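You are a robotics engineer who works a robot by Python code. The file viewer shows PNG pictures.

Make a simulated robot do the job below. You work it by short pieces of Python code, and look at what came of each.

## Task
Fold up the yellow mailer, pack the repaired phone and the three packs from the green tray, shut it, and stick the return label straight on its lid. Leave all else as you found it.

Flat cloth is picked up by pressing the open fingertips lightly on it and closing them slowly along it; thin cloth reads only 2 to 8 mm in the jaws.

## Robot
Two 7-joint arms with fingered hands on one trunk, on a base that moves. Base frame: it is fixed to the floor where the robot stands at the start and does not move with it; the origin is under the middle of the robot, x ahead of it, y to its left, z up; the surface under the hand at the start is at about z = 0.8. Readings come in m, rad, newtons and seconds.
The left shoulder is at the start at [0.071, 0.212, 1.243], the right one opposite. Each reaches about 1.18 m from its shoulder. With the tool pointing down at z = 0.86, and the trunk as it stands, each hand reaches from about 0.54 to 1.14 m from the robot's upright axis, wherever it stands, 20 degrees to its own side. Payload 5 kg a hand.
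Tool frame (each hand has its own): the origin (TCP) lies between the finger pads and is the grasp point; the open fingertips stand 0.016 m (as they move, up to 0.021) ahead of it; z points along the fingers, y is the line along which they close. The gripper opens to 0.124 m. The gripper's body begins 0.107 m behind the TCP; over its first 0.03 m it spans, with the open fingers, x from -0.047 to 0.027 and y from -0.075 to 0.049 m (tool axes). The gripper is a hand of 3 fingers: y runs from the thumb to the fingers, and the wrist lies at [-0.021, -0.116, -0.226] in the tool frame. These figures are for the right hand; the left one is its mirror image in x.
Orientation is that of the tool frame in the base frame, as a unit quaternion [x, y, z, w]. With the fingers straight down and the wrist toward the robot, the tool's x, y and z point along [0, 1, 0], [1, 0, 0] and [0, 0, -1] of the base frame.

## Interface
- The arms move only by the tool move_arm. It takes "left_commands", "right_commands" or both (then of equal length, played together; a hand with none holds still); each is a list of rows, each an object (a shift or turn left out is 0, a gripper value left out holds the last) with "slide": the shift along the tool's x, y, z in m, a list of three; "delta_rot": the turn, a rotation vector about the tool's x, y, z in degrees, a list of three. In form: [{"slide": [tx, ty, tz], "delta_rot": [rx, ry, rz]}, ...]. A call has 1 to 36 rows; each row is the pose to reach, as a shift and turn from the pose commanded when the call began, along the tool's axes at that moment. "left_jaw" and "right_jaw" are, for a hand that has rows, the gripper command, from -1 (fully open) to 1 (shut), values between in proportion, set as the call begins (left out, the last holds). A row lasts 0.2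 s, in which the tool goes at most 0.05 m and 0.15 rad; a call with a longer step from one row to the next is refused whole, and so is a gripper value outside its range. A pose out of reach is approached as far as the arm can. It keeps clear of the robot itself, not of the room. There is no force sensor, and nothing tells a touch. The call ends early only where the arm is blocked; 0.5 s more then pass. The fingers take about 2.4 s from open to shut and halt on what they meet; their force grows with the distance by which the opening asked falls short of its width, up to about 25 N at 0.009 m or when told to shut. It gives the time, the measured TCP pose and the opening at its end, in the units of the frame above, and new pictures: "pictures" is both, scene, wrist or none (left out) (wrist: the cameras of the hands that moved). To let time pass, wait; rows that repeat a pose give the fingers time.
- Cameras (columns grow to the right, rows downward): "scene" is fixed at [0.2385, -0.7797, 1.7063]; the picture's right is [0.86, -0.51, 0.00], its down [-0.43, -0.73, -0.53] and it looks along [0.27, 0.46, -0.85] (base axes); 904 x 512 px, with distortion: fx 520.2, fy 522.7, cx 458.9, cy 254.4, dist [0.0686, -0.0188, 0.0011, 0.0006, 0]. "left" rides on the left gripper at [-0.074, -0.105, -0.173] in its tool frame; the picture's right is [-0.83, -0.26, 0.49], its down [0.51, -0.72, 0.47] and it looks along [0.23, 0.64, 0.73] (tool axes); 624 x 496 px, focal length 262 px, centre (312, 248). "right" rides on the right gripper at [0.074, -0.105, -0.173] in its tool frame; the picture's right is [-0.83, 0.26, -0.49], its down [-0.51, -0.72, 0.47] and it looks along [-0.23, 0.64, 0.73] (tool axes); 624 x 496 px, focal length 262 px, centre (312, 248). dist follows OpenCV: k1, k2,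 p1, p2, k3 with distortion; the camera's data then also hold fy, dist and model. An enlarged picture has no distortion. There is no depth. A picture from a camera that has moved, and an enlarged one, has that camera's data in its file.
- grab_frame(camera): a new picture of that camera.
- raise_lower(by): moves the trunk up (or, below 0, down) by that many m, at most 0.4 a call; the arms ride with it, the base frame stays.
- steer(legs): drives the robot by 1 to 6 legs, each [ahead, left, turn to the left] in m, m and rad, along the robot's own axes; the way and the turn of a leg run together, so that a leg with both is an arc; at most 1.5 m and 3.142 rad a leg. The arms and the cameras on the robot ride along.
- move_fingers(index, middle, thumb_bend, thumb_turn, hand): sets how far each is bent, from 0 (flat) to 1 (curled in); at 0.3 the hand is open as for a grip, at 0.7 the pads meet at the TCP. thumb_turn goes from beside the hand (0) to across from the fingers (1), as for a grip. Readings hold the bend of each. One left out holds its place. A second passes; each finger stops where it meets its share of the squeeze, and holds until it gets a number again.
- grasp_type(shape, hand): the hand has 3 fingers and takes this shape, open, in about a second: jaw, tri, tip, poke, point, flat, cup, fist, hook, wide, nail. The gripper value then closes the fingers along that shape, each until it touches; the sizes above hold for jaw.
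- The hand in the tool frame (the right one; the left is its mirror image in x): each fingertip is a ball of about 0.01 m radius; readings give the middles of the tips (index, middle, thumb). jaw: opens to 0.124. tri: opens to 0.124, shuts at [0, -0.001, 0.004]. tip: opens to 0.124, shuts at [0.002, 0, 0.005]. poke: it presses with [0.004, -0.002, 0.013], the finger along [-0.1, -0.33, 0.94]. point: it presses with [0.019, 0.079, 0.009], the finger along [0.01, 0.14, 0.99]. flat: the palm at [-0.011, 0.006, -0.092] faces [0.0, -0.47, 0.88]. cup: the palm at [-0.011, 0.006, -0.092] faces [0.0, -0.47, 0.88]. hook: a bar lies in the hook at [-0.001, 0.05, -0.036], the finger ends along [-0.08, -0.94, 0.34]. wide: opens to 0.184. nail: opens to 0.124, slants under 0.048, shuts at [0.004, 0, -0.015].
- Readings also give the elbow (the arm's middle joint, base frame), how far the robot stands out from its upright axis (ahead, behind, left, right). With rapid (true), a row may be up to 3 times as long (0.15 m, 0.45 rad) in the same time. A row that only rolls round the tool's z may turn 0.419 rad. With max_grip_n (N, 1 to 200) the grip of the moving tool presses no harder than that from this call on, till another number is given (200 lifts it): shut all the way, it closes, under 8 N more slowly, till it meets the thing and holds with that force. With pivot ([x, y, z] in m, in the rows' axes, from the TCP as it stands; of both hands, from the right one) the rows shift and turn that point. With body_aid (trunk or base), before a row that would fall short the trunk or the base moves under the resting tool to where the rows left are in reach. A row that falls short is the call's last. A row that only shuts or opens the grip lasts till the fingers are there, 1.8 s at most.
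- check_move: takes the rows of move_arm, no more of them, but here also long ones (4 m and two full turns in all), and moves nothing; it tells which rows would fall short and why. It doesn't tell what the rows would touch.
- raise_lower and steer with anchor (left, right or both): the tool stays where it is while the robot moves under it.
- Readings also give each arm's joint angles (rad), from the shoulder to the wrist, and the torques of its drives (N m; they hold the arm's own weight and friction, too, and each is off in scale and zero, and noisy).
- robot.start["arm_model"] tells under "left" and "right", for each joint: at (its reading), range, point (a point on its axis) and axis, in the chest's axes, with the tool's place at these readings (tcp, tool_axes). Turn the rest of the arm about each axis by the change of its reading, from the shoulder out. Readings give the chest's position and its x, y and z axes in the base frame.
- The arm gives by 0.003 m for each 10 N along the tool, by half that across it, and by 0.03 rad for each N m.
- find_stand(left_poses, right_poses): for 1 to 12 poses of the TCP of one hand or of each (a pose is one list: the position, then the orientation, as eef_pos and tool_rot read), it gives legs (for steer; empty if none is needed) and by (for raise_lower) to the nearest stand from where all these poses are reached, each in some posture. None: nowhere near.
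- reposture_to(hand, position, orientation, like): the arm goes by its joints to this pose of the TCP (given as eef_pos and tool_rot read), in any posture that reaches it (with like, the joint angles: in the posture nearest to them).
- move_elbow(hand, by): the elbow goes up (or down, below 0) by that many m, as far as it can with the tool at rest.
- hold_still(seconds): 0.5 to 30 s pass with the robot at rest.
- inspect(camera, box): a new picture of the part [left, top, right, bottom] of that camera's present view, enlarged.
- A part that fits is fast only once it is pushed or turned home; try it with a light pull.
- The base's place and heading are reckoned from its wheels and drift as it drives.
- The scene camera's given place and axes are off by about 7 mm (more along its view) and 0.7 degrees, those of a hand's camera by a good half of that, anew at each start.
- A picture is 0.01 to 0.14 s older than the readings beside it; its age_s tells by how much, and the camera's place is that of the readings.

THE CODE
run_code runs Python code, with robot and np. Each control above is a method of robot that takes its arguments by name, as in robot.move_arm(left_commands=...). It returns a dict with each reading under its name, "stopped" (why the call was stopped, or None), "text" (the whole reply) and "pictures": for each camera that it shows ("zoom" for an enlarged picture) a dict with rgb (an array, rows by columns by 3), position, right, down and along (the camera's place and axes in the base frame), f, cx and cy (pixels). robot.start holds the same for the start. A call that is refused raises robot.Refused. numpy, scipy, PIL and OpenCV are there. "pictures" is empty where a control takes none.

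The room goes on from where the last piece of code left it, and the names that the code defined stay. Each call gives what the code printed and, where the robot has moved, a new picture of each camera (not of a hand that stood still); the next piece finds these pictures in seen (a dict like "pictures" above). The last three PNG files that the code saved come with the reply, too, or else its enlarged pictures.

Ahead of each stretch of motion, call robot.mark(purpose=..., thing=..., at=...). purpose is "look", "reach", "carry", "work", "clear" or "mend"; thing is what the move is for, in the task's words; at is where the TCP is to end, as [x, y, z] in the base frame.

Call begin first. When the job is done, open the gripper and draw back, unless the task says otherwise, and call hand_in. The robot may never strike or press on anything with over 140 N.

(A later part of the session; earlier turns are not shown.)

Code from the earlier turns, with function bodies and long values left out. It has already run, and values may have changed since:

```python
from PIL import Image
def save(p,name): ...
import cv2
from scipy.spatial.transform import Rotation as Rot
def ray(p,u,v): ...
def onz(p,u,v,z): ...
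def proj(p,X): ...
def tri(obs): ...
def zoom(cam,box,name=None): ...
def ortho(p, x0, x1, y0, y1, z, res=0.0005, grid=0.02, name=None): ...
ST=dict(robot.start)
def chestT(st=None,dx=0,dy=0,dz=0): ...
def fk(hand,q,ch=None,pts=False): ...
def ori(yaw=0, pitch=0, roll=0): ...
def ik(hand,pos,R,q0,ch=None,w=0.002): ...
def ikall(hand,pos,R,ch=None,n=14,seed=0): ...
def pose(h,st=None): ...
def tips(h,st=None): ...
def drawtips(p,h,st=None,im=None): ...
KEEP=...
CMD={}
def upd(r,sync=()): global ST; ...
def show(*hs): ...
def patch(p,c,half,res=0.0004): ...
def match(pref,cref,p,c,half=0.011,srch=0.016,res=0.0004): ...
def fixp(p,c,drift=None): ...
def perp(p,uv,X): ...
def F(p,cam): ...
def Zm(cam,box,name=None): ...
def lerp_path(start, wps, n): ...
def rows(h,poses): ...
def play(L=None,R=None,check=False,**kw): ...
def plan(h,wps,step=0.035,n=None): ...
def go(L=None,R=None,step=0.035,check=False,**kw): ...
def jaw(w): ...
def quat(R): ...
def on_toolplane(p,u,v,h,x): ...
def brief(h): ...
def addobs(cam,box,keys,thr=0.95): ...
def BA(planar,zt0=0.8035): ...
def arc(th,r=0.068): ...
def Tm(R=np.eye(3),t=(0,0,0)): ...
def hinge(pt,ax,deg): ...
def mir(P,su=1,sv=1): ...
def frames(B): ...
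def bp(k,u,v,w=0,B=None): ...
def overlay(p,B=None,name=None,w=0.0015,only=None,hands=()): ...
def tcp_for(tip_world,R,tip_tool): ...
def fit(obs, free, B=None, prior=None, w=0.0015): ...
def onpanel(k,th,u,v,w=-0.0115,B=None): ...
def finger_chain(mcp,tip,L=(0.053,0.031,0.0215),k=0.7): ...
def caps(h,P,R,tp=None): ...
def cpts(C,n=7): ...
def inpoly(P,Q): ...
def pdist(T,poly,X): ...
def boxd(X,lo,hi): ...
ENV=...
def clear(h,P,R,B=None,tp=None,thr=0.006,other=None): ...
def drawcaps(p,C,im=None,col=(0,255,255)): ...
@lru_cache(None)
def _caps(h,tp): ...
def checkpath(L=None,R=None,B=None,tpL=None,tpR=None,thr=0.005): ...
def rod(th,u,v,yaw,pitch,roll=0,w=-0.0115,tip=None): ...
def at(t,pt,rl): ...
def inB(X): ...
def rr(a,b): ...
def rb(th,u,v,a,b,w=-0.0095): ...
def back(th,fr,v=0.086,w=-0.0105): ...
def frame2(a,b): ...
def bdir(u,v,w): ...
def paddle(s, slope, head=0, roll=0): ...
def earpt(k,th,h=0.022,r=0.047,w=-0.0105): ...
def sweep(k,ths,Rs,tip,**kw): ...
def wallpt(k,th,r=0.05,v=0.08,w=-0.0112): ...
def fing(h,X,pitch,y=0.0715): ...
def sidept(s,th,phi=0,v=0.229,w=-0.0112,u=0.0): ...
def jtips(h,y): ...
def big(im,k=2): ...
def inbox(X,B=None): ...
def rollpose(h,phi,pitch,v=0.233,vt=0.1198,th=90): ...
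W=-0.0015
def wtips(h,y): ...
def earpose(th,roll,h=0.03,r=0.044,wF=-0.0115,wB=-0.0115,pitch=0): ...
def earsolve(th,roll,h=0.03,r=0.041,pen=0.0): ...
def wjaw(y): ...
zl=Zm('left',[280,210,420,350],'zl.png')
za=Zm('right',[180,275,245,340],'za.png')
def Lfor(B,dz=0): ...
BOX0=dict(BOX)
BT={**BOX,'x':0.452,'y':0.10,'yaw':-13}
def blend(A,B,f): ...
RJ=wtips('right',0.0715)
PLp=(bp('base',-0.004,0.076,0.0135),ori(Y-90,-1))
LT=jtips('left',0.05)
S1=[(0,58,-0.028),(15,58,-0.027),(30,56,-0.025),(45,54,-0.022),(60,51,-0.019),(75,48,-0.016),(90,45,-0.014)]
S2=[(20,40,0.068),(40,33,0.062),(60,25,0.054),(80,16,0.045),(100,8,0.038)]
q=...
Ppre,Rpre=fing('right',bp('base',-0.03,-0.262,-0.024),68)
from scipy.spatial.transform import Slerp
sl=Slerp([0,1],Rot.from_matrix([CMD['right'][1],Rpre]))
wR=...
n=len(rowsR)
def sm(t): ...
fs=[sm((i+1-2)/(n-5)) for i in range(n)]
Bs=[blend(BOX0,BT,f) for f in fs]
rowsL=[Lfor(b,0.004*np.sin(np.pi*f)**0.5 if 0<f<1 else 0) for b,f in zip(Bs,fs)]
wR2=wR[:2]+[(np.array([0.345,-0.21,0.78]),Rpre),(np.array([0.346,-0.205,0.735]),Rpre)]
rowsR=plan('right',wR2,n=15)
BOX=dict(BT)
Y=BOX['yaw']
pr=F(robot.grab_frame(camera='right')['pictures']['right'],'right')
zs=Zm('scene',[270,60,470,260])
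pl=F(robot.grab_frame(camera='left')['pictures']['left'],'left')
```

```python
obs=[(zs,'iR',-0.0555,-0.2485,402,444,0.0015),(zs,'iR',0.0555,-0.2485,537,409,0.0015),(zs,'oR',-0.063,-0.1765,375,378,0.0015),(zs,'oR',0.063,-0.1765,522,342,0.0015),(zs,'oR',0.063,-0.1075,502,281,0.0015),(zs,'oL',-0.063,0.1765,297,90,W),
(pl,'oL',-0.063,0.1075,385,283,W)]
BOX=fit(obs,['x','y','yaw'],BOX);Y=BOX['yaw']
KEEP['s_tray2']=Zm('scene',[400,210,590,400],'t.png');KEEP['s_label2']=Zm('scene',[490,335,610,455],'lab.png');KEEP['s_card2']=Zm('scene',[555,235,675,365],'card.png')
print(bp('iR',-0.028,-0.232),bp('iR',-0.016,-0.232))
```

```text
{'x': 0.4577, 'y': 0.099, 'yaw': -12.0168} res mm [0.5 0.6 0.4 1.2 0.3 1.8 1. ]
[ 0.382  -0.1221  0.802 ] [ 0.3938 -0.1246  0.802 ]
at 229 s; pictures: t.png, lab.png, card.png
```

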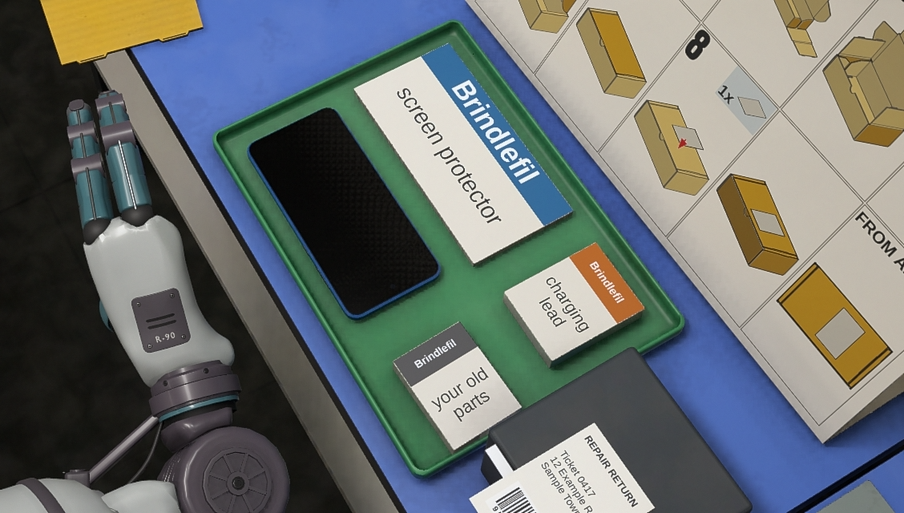

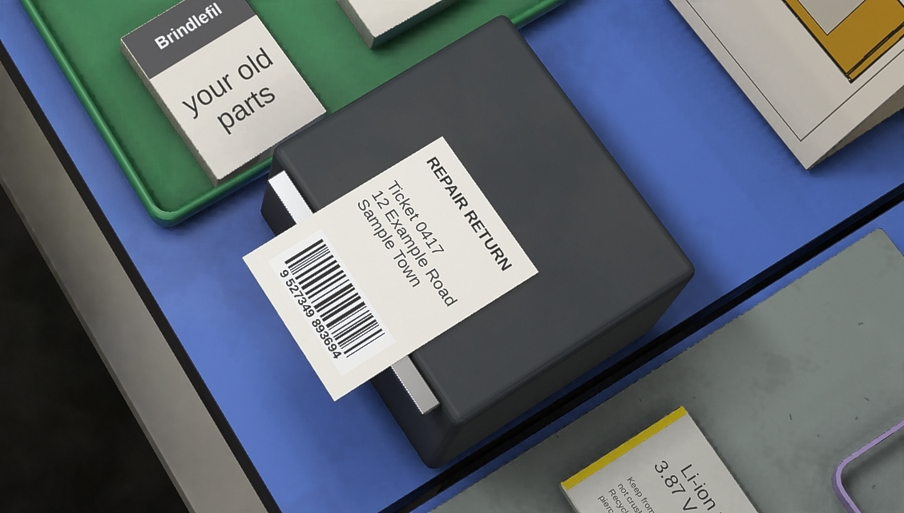

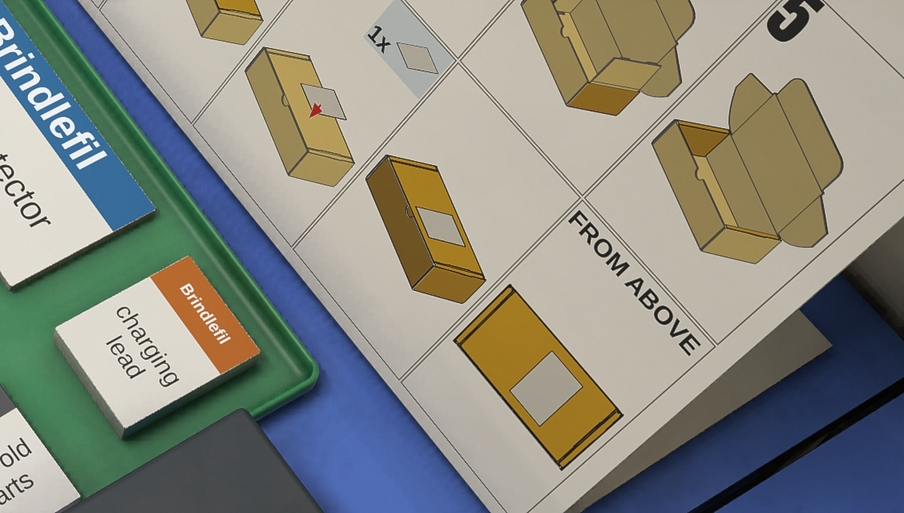

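```python
Rp=ori(Y-90,-1)
Lseq=[(0,0.107,0.030),(0,0.104,0.030),(-0.001,0.099,0.029),(-0.002,0.094,0.027),(-0.003,0.089,0.025),(-0.004,0.084,0.023),(-0.004,0.079,0.021),(-0.004,0.076,0.019),(-0.004,0.076,0.015),(-0.004,0.076,0.011)]
L=[(bp('base',*s),Rp) for s in Lseq]
Pu,Ru=fing('right',bp('base',-0.038,-0.232,-0.019),68)
Pm,_=fing('right',bp('base',-0.040,-0.268,-0.024),68)
Rr=plan('right',[(Pm,Ru),(Pu,Ru)],n=10)
print(clear('right',Pu,Ru,BOX,RJ,0.015))
robot.mark(purpose='reach',thing='yellow mailer',at=Pu.tolist())
r=play(L,Rr,left_jaw=jaw(0.08))
show('left');print(inbox(tips('left')).round(4));show('right');print(inbox(tips('right')).round(4))
zs=Zm('scene',[270,60,470,260]);overlay(zs,name='zs.png');z2=Zm('scene',[300,70,380,150],'z2.png')
```

```text
{'idx2~iR': 5.3, 'idx3~iR': 6.1, 'mid2~iR': 4.7, 'mid3~iR': 5.9, 'mid2~table': 12.7, 'mid3~table': 9.3}
left pos [0.4697 0.1734 0.8193] err mm [ 0.1 -0.8  6.3] rot err [-0.8  0.1 -0.2] gap 0.0827 bend [0.44, 0.45, 0.42, 0.99]
   tips [[0.4505, 0.1269, 0.8143], [0.4753, 0.122, 0.8152], [0.4804, 0.2256, 0.8158]] 
   tool tips [[-0.009, 0.0495, 0.0048], [0.0163, 0.0491, 0.0039], [-0.0006, -0.0533, 0.0037]] 
   q [1.025, 0.712, -0.583, 1.805, 1.485, -1.567, -1.075] tq [30.47, 7.02, 9.62, 5.32, 0.1, 0.62, -0.35] elbow [0.1519, 0.5091, 0.9405]
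[[-0.0129  0.0258  0.0123]
 [ 0.0124  0.0261  0.0132]
 [-0.0042  0.1286  0.0138]]
right pos [ 0.3636 -0.1492  0.7162] err mm [ 1.2  0.4 -2.2] rot err [ 0.2 -0.3  0.3] gap 0.1232 bend [0.31, 0.3, 0.33, 0.97]
   tips [[0.3609, -0.1175, 0.7776], [0.3858, -0.122, 0.7801], [0.3594, -0.174, 0.6486]] 
   tool tips [[0.0088, 0.0684, 0.0055], [-0.0165, 0.0708, 0.0053], [-0.0006, -0.0721, 0.0017]] 
   q [0.353, 0.492, -0.148, 1.538, 2.384, -1.328, -1.876] tq [14.47, 17.15, 9.17, 14.46, 1.64, -0.46, 0.43] elbow [-0.0864, -0.4319, 0.818]
[[-0.0497 -0.2319 -0.0244]
 [-0.0244 -0.2311 -0.0219]
 [-0.0393 -0.2875 -0.1534]]
at 232 s; pictures: scene, right, left, zs.png, z2.png
```

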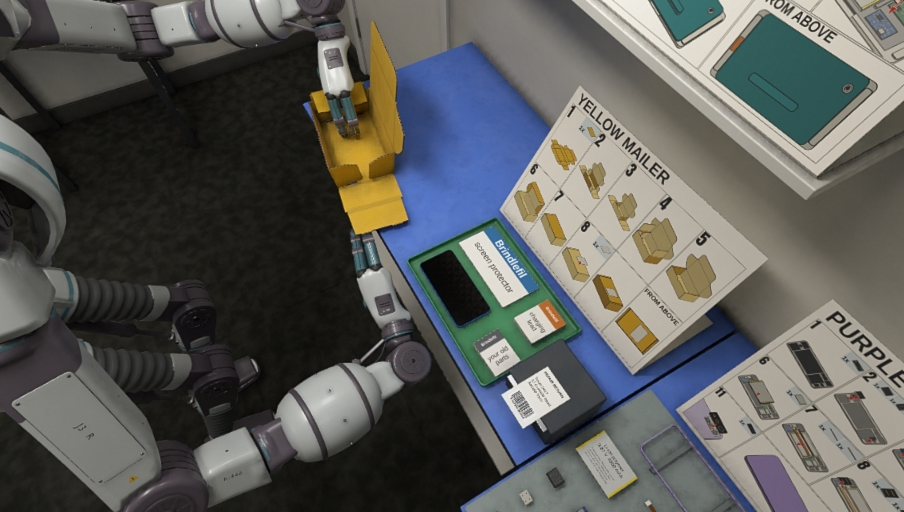

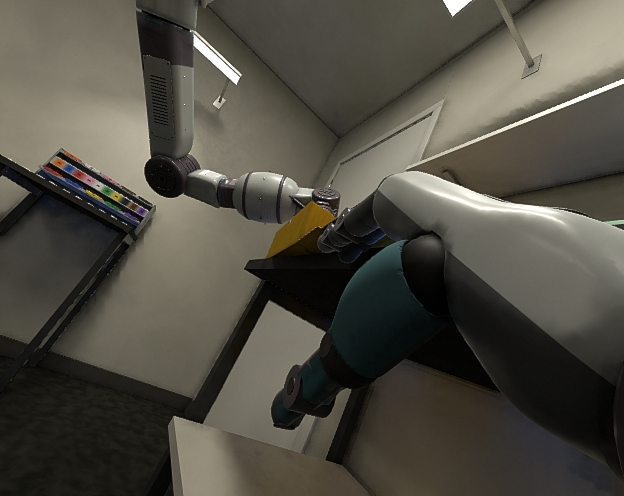

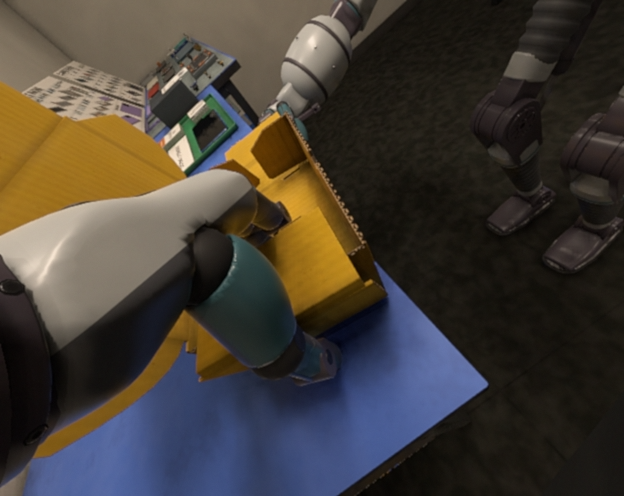

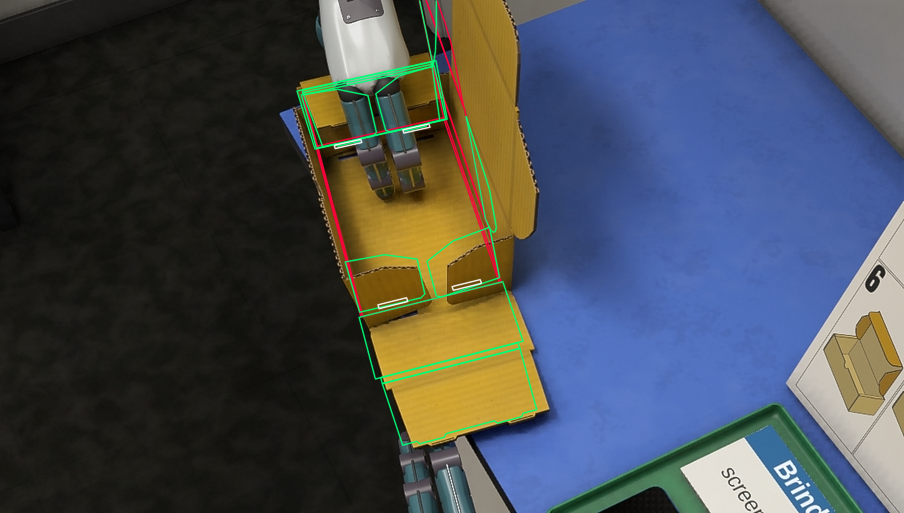

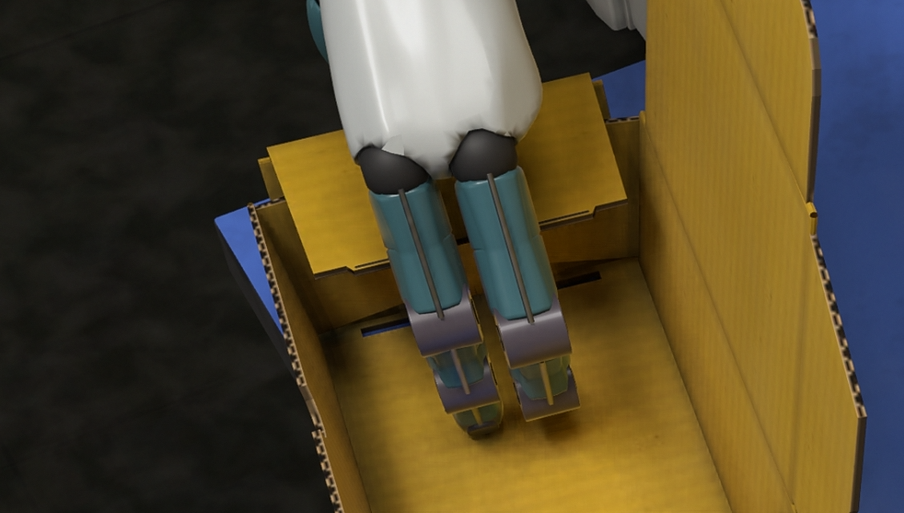

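```python
im=za['rgb'].astype(float);im=np.clip((im/255)**0.55*255*1.25,0,255).astype(np.uint8)
crop=im[180:420,310:510];Image.fromarray(cv2.resize(crop,None,fx=4,fy=4,interpolation=cv2.INTER_CUBIC)).save('c.png')
B=BOX0;X=bp('base',0.032,0.099,0.0015,B)
p0=proj(za,[X])[0]
print(p0)
for n,d in (('u',(1,0,0)),('v',(0,1,0)),('w',(0,0,1))):
    print(n,proj(za,[bp('base',0.032+d[0]*1e-3,0.099+d[1]*1e-3,0.0015+d[2]*1e-3,B)])[0]-p0)
print(inbox(za['position'],B))
z3=Zm('scene',[320,95,362,120],'z3.png');z4=Zm('scene',[340,185,410,240],'z4.png')
```

```text
[405.0557 328.9325]
u [ 2.6466 -4.8943]
v [-3.2417  0.397 ]
w [-4.0228 -2.8876]
[[-0.0991 -0.2281  0.1793]]
at 232 s; pictures: c.png, z3.png, z4.png
```

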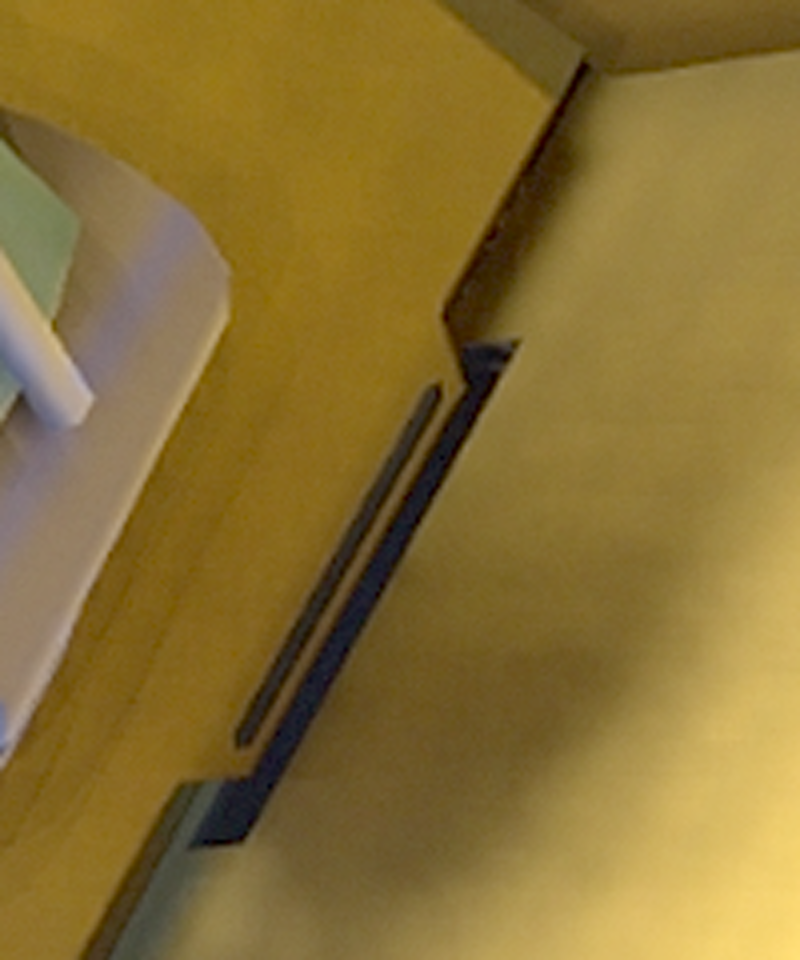

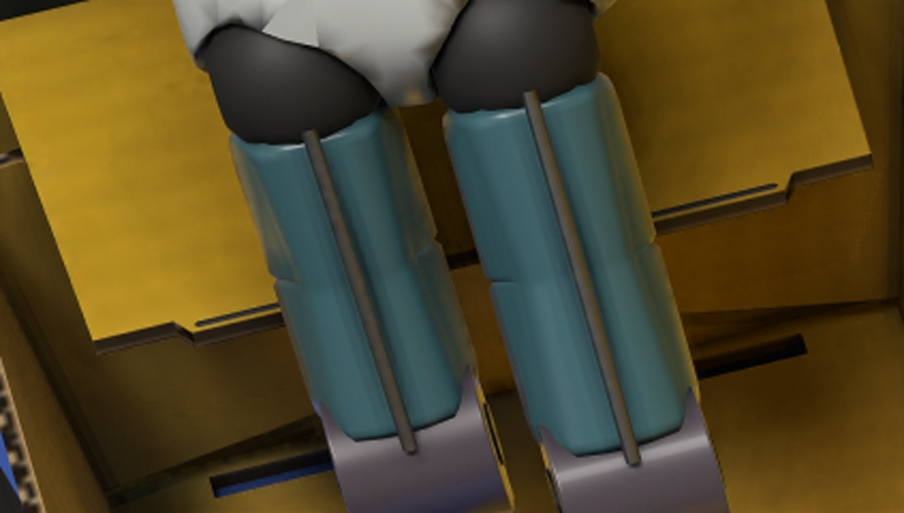

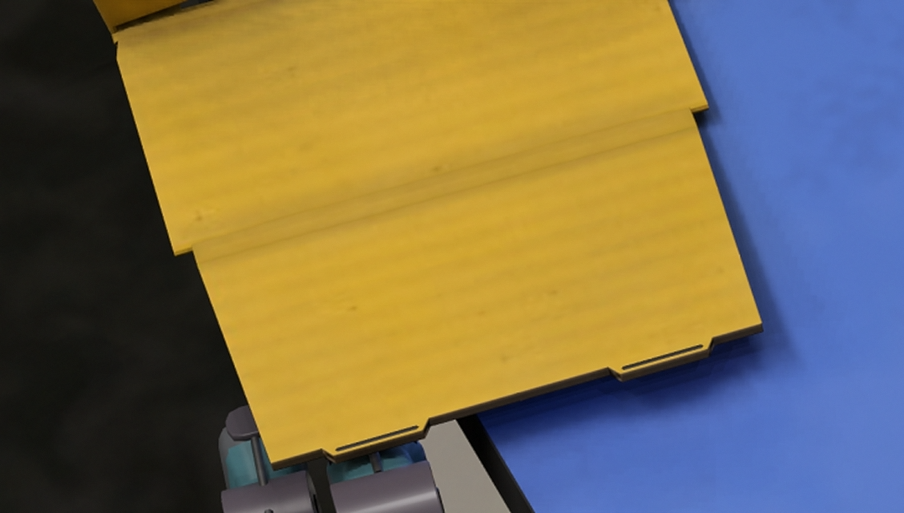

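```python
obsP=[(zl,'oL',-0.063,0.1765,345,116,W),(zl,'oL',-0.063,0.1075,447,265,W),(zl,'iL',-0.0585,0.183,310,97,W)]
_=fit(obsP,['x','y','oL','rL'],{**BOX0,'rL':80,'iL':100})
zl2=Zm('left',[220,170,420,400],'zl.png')
zs=Zm('scene',[270,60,470,260],'zs.png');z2=Zm('scene',[300,70,380,150])
overlay(z2,{**BOX,'x':BOX['x']+0.004,'y':BOX['y']-0.009,'F':81,'B':81,'oL':80,'rL':57,'iL':57},'z2.png')
```

```text
{'x': 0.4854, 'y': 0.1719, 'oL': 91.0024, 'rL': 99.7697} res mm [0.2 0.5 0.3]
at 232 s; pictures: zl.png, zs.png, z2.png
```

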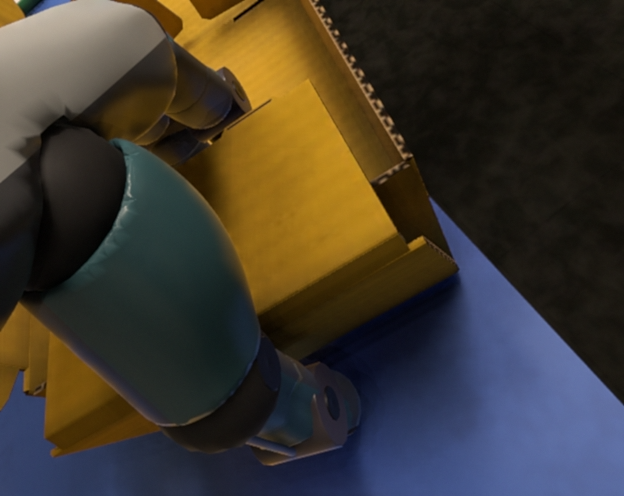

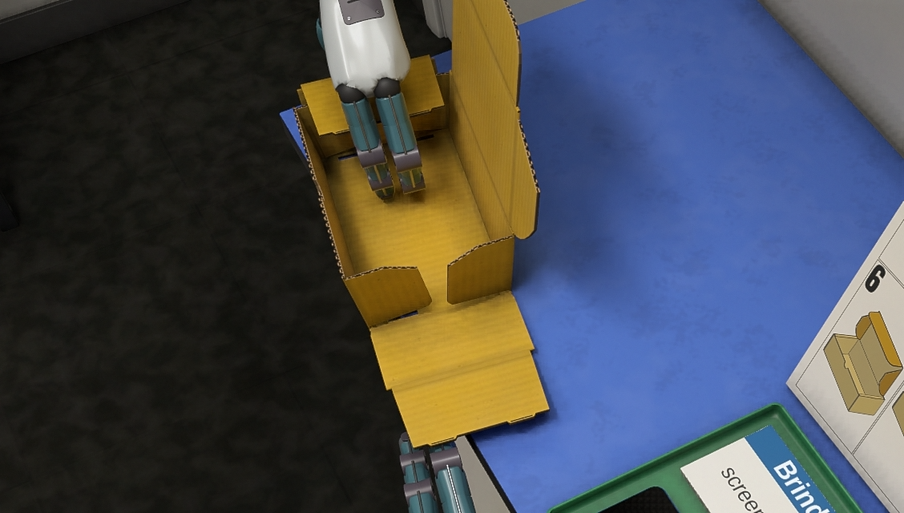

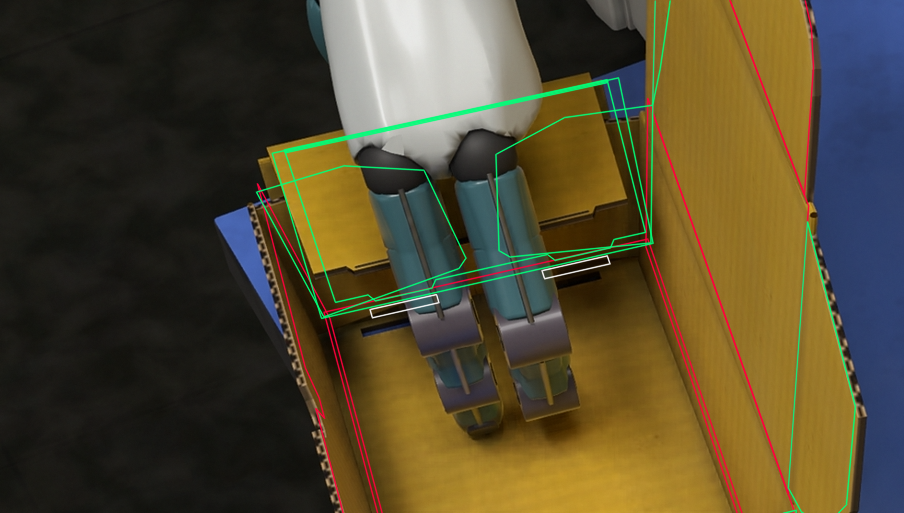

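```python
obs=[(z2,'base',-0.045,0.099,364,336,0.0015),(z2,'base',0.045,0.099,601,277,0.0015),(z2,'F',-0.1295,0.105,252,208,0),(z2,'B',0.1295,0.105,641,116,0),
(z2,'oL',-0.063,0.1765,260,159,W),(z2,'oL',0.063,0.1765,604,80,W),(z2,'iL',-0.0555,0.2485,314,273,W),(z2,'iL',0.0555,0.2485,626,197,W),
(zl2,'iL',-0.0555,0.2485,310,80,W),(zl2,'oL',-0.063,0.1765,426,238,W),(zl2,'oL',-0.063,0.1075,459,270,W),(zl2,'F',-0.1295,0.105,413,156,W),
(zs,'iR',-0.0555,-0.2485,415,446,0.0015),(zs,'iR',0.0555,-0.2485,549,409,0.0015),(zs,'F',-0.1295,-0.105,345,277,0),(zs,'B',0.1295,-0.105,514,236,0),(zs,'lid',0.2485,-0.0975,517,106,0.0015)]
BOX=fit(obs,['x','y','yaw','F','B','oL','rL','iL'],{**BOX,'F':81,'B':81,'oL':75,'rL':55,'iL':55,'lid':0});Y=BOX['yaw']
overlay(z2,BOX,'z2.png',w=W);overlay(zl2,BOX,'zl.png',w=W);overlay(zs,BOX,'zs.png')
print(inbox(tips('left')).round(4),inbox(tips('right')).round(4));print(clear('left',*pose('left'),BOX,None,0.008),clear('right',*pose('right'),BOX,None,0.012))
```

```text
{'x': 0.4577, 'y': 0.0843, 'yaw': -10.8392, 'F': 83.4113, 'B': 80.7242, 'oL': 74.6507, 'rL': 22.733, 'iL': 86.9223} res mm [1.  0.4 2.9 2.5 1.  1.  0.2 0.3 0.6 1.  0.4 0.7 9.1 8.3 1.  2.3 4.6]
[[-0.0151  0.0405  0.0123]
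 [ 0.0102  0.0403  0.0132]
 [-0.0043  0.1431  0.0138]] [[-0.0571 -0.2164 -0.0244]
 [-0.0318 -0.2161 -0.0219]
 [-0.048  -0.2722 -0.1534]]
{'idx3~base': 0.5, 'mid3~base': 1.4, 'th1b~oL': 5.8, 'th2~oL': 5.5, 'th1~rL': 7.9, 'th1b~rL': 3.1, 'th2~rL': 5.4, 'th1~iL': 7.9, 'th1b~iL': 3.1, 'th2~iL': 5.5, 'idx3~table': 3.5, 'mid3~table': 4.4, 'th3~table': 4.5} {'idx2~iR': 8.3, 'idx3~iR': 10.5, 'mid1~iR': 11.6, 'mid2~iR': 6.2, 'mid3~iR': 8.5, 'mid2~table': 11.3, 'mid3~table': 7.9}
at 232 s; pictures: z2.png, zl.png, zs.png
```

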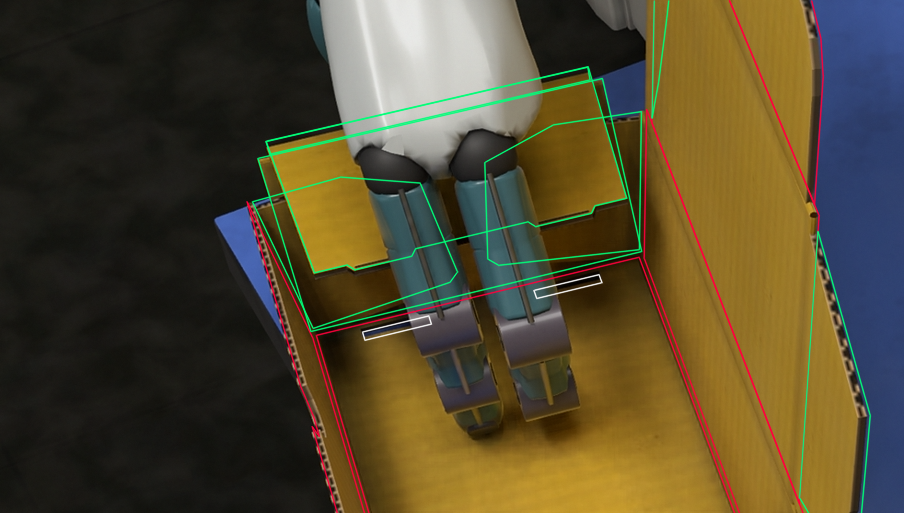

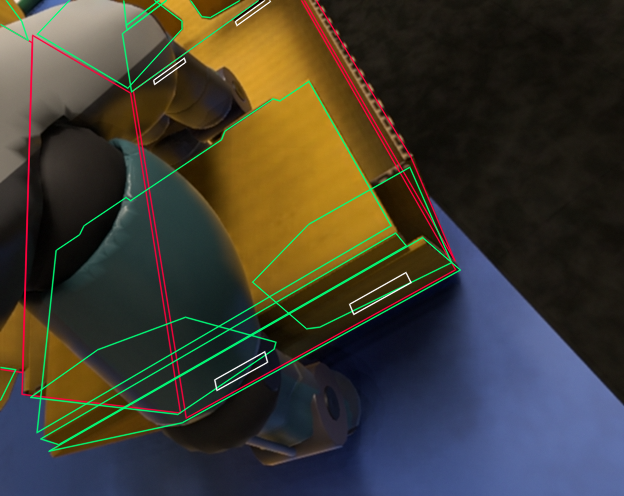

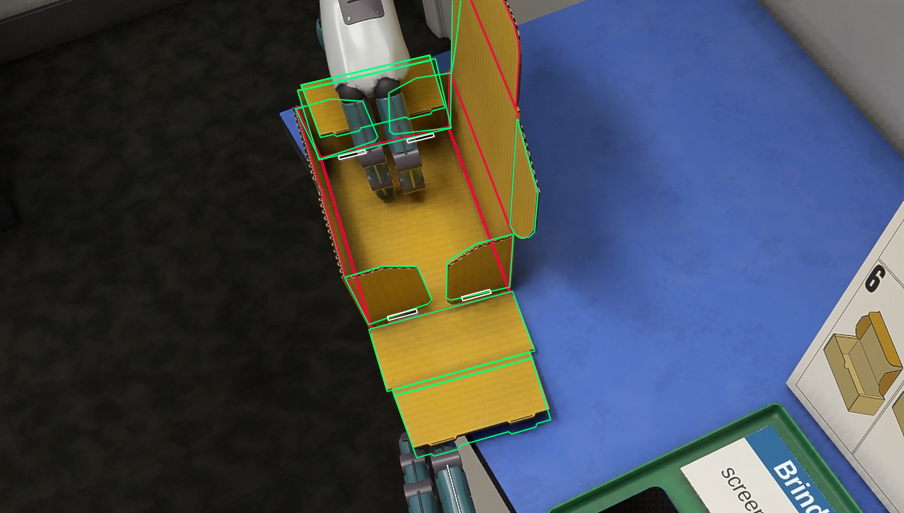

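```python
BOX.update(rL=33,iL=77,iR=8,F=82.5,B=81)
Rs=ori(Y,0,66);Ps=tcp_for(bp('base',0.002,-0.096,0.041),Rs,[0,0,0.004])
Pc,Rc=CMD['right'];sl=Slerp([0,1],Rot.from_matrix([Rc,Rs]))
print(np.degrees((Rot.from_matrix(Rc).inv()*Rot.from_matrix(Rs)).magnitude()))
wR=[(Pc+bdir(0,-0.058,0.0),Rc),(Pc+bdir(0.0,-0.07,0.08),sl(0.25).as_matrix()),(bp('base',-0.01,-0.25,0.06),sl(0.75).as_matrix()),(bp('base',0.002,-0.16,0.062),Rs),(Ps,Rs)]
rowsR=plan('right',wR,step=0.04);print(len(rowsR))
for i,x in enumerate(rowsR):
    c=clear('right',*x,BOX,wtips('right',min(0.094,0.072+0.006*i)),0.012,caps('left',*CMD['left']))
    if c: print(i,c)
play(R=rowsR,check=True)
```

```text
89.5625649976977
17
16 {'idx1~dR': 10.3, 'idx2~dR': 9.1}
every row is in reach
right fingertips at the last pose, as now bent (base frame): [[0.51, -0.019, 0.85], [0.511, -0.03, 0.828], [0.371, 0.001, 0.843]]
at 232 s; pictures: scene
```

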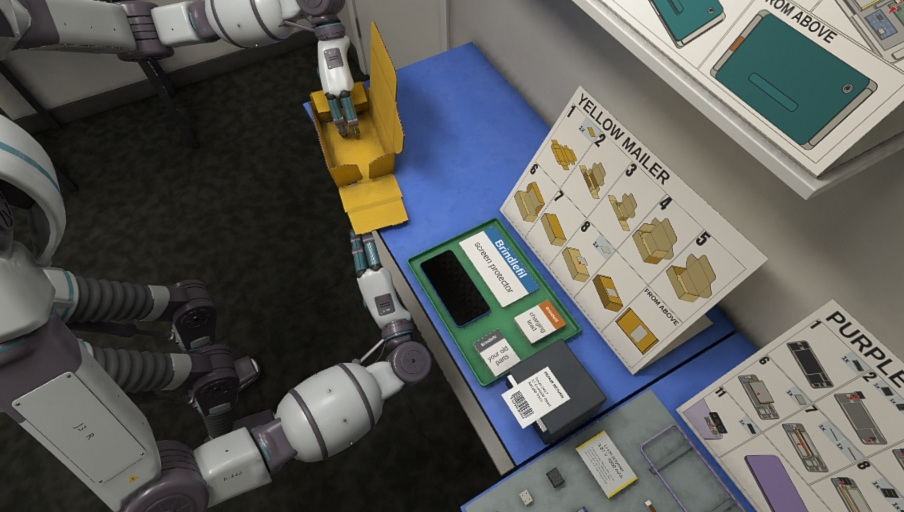

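```python
wR[0]=(Pc+bdir(0,-0.058,-0.012),Rc)
rowsR=plan('right',wR,step=0.04)
robot.mark(purpose='mend',thing='yellow mailer',at=Ps.tolist())
r=play(R=rowsR,right_jaw=wjaw(0.094))
show('right');print(inbox(tips('right')).round(4))
r=play(R=[(Ps,Rs)]*5,right_jaw=wjaw(0.0745),max_grip_n=12)
show('right');print(inbox(tips('right')).round(4));show('left')
pr=F(robot.grab_frame(camera='right')['pictures']['right'],'right');Image.fromarray(big(overlay(pr,{**BOX,'F':89,'B':89}))).save('r.png')
za=Zm('right',[110,230,260,400],'za.png')
```

```text
right pos [ 0.4399 -0.015   0.8433] err mm [-1.  -1.  -1.3] rot err [ 0.2 -0.1 -0.2] gap 0.1668 bend [0.2, 0.2, 0.0, 1.0]
   tips [[0.5306, -0.0398, 0.8554], [0.5293, -0.0476, 0.8331], [0.3433, -0.0076, 0.8482]] 
   tool tips [[0.0081, 0.0938, -0.0112], [-0.0155, 0.094, -0.0095], [0.0001, -0.0962, -0.0122]] 
   q [1.133, 0.997, -1.368, 2.183, 2.761, 0.515, -0.473] tq [24.91, 14.89, 14.66, 12.12, -1.1, -0.32, 0.08] elbow [0.1064, -0.5958, 1.0171]
[[ 0.095  -0.1081  0.0534]
 [ 0.0952 -0.1161  0.0311]
 [-0.095  -0.1117  0.0462]]
right pos [ 0.4414 -0.0163  0.8438] err mm [ 0.5 -2.3 -0.8] rot err [ 0.1 -0.1 -0.1] gap 0.1245 bend [0.31, 0.32, 0.37, 0.97]
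   tips [[0.5118, -0.0225, 0.851], [0.508, -0.0306, 0.8281], [0.3695, -0.0016, 0.8434]] 
   tool tips [[0.0094, 0.0703, 0.0037], [-0.015, 0.0681, 0.0051], [0.0001, -0.0734, 0.0009]] 
   q [1.133, 1.002, -1.367, 2.183, 2.763, 0.511, -0.473] tq [22.94, 12.49, 13.19, 12.89, -0.97, -0.84, 0.07] elbow [0.1077, -0.5943, 1.02]
[[ 0.0732 -0.0947  0.049 ]
 [ 0.071  -0.1033  0.0261]
 [-0.0705 -0.1009  0.0414]]
left pos [0.4686 0.1718 0.8193] err mm [-1.  -2.4  6.3] rot err [-0.9 -0.   0.1] gap 0.0721 bend [0.47, 0.48, 0.46, 0.99]
   tips [[0.4503, 0.1285, 0.8142], [0.4752, 0.1261, 0.8161], [0.4787, 0.2186, 0.8155]] 
   tool tips [[-0.009, 0.0462, 0.005], [0.0159, 0.0434, 0.0032], [0.0002, -0.0479, 0.0039]] 
   q [1.025, 0.71, -0.581, 1.806, 1.485, -1.567, -1.073] tq [29.65, 9.16, 10.89, 7.09, -0.2, 0.14, -0.45] elbow [0.1507, 0.5066, 0.9394]
at 238 s; pictures: scene, right, r.png, za.png
```

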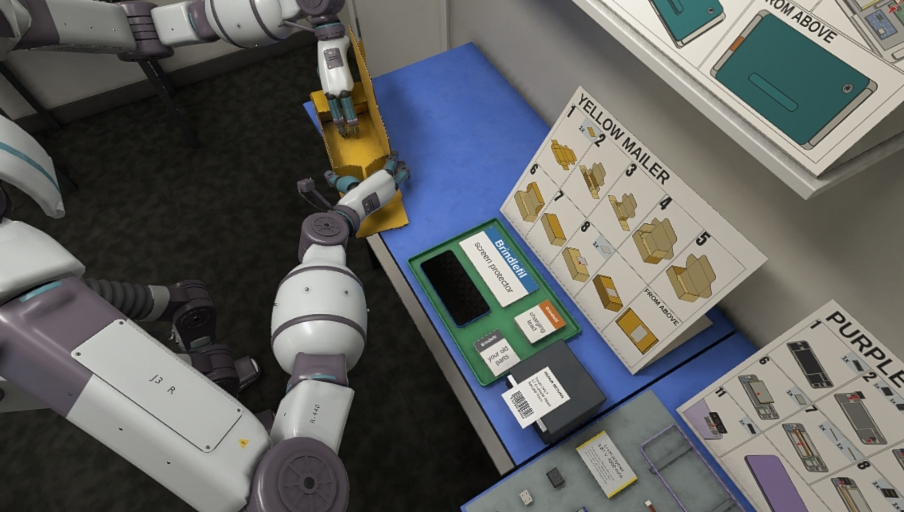

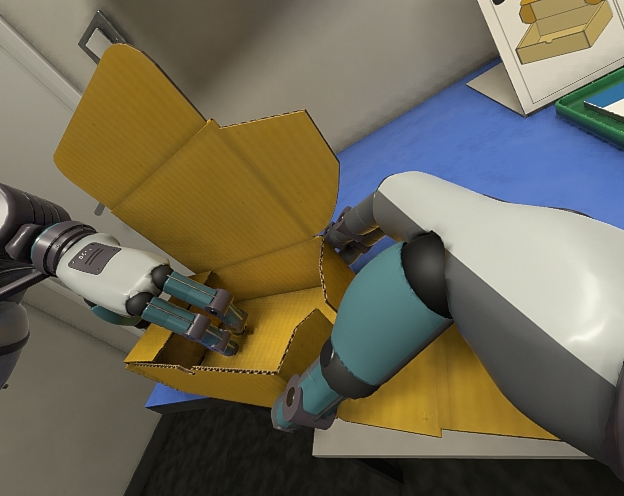

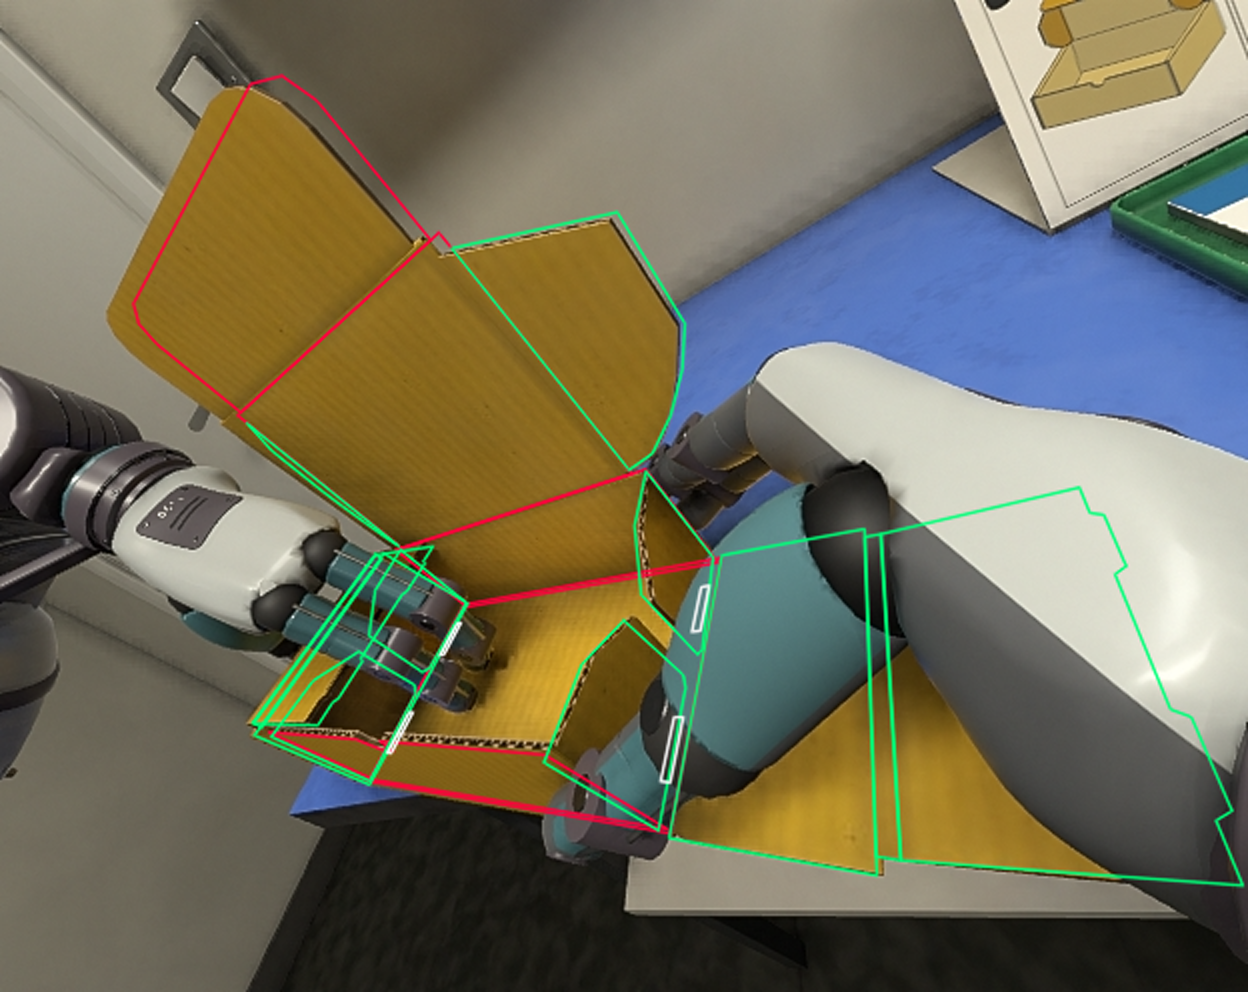

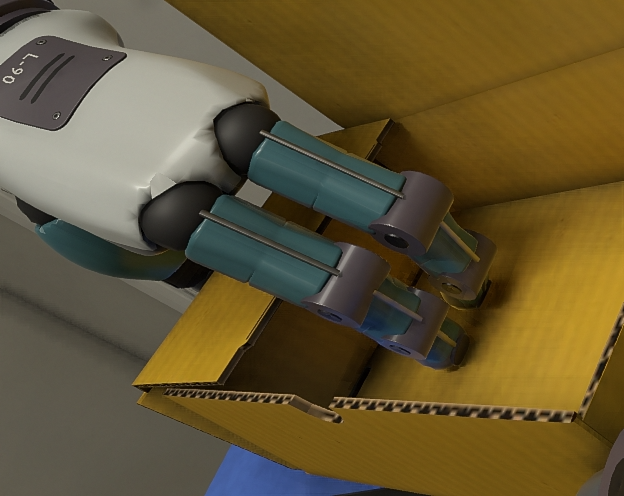

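```python
BOX.update(F=87,B=87)
print(inbox(pose('left')[0]),inbox(bp('iL',0,0.2485)),inbox(bp('iL',0,0.183)))
def rollp(h,th,r_,i_,pitch,v=0.233,u=0.006,gapx=0.001,w=-0.0112):
    s=1 if h=='left' else -1;n='L' if s>0 else 'R'
    B={**BOX,'o'+n:th,'r'+n:r_,'i'+n:i_};X=bp('i'+n,u,s*v,w,B);xb=inbox(X)[0]
    a=np.radians(pitch);t=np.radians(90-th)
    # thumb centre 0.0123 off the outer wall's plane
    d=(0.0123+gapx-((abs(xb[1])-0.1075)*np.cos(t)-xb[2]*np.sin(t)))/np.cos(a-t)
    return fing(h,X,pitch,d/2),d-0.0205,d/2,B
for a in ((75,33,77,18),(83,33,77,14),(90,35,79,9),(90,43,87,5),(90,52,97,1),(90,60,106,0),(90,66,114,0)):
    (P,R),g,y,B=rollp('left',*a);print(a,inbox(P).round(4),round(g,4),clear('left',P,R,B,jtips('left',y),0.004))
(P0,R0_),g0,y0,_=rollp('left',75,33,77,18,gapx=0.006,w=-0.016)
Pl,Rl=pose('left')
up=[(bp('base',0.0,0.086,0.035),ori(Y-90,0)),(bp('base',0.002,0.086,0.075),ori(Y-90,6)),(bp('base',0.003,0.09,0.088),ori(Y-90,16)),(P0,R0_)]
rowsL=plan('left',up,step=0.022);print(len(rowsL),g0,inbox(P0))
for i,x in enumerate(rowsL): print(i,clear('left',*x,BOX,jtips('left',0.053),0.004))
```

```text
[[-0.0057  0.088   0.0173]] [[-0.      0.0585  0.0674]] [[-0.      0.1238  0.0727]]
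(75, 33, 77, 18) [[0.0025 0.1062 0.0734]] 0.0472 {'th3~oL': 2.1, 'th3~rL': 2.7, 'idx3~iL': -1.1, 'mid3~iL': -1.1}
(83, 33, 77, 14) [[0.0025 0.096  0.0701]] 0.0477 {'th3~oL': 2.1, 'idx3~iL': -1.0, 'mid3~iL': -1.0}
(90, 35, 79, 9) [[0.0025 0.0879 0.0633]] 0.0476 {'th3~oL': 2.0, 'idx3~iL': -1.0, 'mid3~iL': -1.0}
(90, 43, 87, 5) [[0.0025 0.0896 0.0519]] 0.043 {'th3~oL': 2.0, 'idx3~iL': -1.0, 'mid3~iL': -1.0}
(90, 52, 97, 1) [[0.0025 0.094  0.0399]] 0.0333 {'th3~oL': 2.0, 'idx3~iL': -0.8, 'mid3~iL': -0.8}
(90, 60, 106, 0) [[0.0025 0.0999 0.0309]] 0.0214 {'th3~oL': 2.0, 'idx3~iL': -0.8, 'mid3~iL': -0.8}
(90, 66, 114, 0) [[0.0025 0.1056 0.0261]] 0.0099 {'idx3~eFL': 2.8, 'mid3~eBL': 2.8, 'th3~oL': 2.0, 'idx3~iL': -0.6, 'mid3~iL': -0.6}
7 0.05389906839763482 [[0.0025 0.1089 0.0772]]
0 {}
1 {}
2 {'th3~oL': 2.3, 'th3~rL': 2.4}
3 {'th3~oL': 1.9, 'th3~rL': 1.9}
4 {'th3~oL': 2.6, 'th3~rL': 2.6}
5 {}
6 {}
at 238 s; pictures: none, as the robot has not moved
```

```python
robot.mark(purpose='mend',thing='yellow mailer',at=P0.tolist())
up=[(bp('base',0.0,0.088,0.035),ori(Y-90,0)),(bp('base',0.002,0.089,0.075),ori(Y-90,6)),(bp('base',0.003,0.095,0.088),ori(Y-90,16))]
r=play(L=plan('left',up,step=0.024),R=[(Ps,Rs)],left_jaw=jaw(0.087),right_jaw=wjaw(0.0775),max_grip_n=12)
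r=play(L=plan('left',[(P0+[0,0,0.004],R0_),(P0,R0_)],n=3),left_jaw=jaw(0.05))
show('left');print(inbox(tips('left')).round(4));show('right')
za=Zm('right',[90,220,260,400]);overlay(za,BOX,'za.png',w=W,only=['oL','iL','F','B'])
z2=Zm('scene',[300,70,380,150]);overlay(z2,BOX,'z2.png',w=W,only=['oL','iL','F','B'])
```

```text
left pos [0.4811 0.1905 0.8794] err mm [ 0.5 -0.3  0.2] rot err [ 0.3  0.2 -0.1] gap 0.0633 bend [0.54, 0.53, 0.46, 1.0]
   tips [[0.4662, 0.158, 0.8857], [0.489, 0.1526, 0.8854], [0.4894, 0.2343, 0.8603]] 
   tool tips [[-0.0085, 0.035, 0.0046], [0.0149, 0.0359, 0.0051], [-0.0001, -0.0483, 0.0046]] 
   q [0.986, 0.714, -0.403, 1.719, 1.78, -1.578, -1.162] tq [33.29, 8.84, 14.36, 10.97, 2.23, 1.06, -0.21] elbow [0.1378, 0.512, 0.9354]
[[-0.0055  0.074   0.0837]
 [ 0.0179  0.0729  0.0834]
 [ 0.0029  0.1533  0.0583]]
right pos [ 0.4408 -0.0147  0.843 ] err mm [-0.1 -0.7 -1.6] rot err [ 0.1 -0.1 -0.1] gap 0.1341 bend [0.3, 0.3, 0.38, 0.97]
   tips [[0.5141, -0.0234, 0.8512], [0.5103, -0.029, 0.8273], [0.3651, -0.0017, 0.8431]] 
   tool tips [[0.0096, 0.0736, 0.0016], [-0.0148, 0.0709, 0.0055], [-0.0004, -0.0768, -0.0015]] 
   q [1.133, 0.998, -1.368, 2.183, 2.763, 0.513, -0.475] tq [24.12, 14.19, 13.04, 11.43, -0.9, -0.56, 0.13] elbow [0.106, -0.5948, 1.0198]
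at 242 s; pictures: scene, right, left, za.png, z2.png
```

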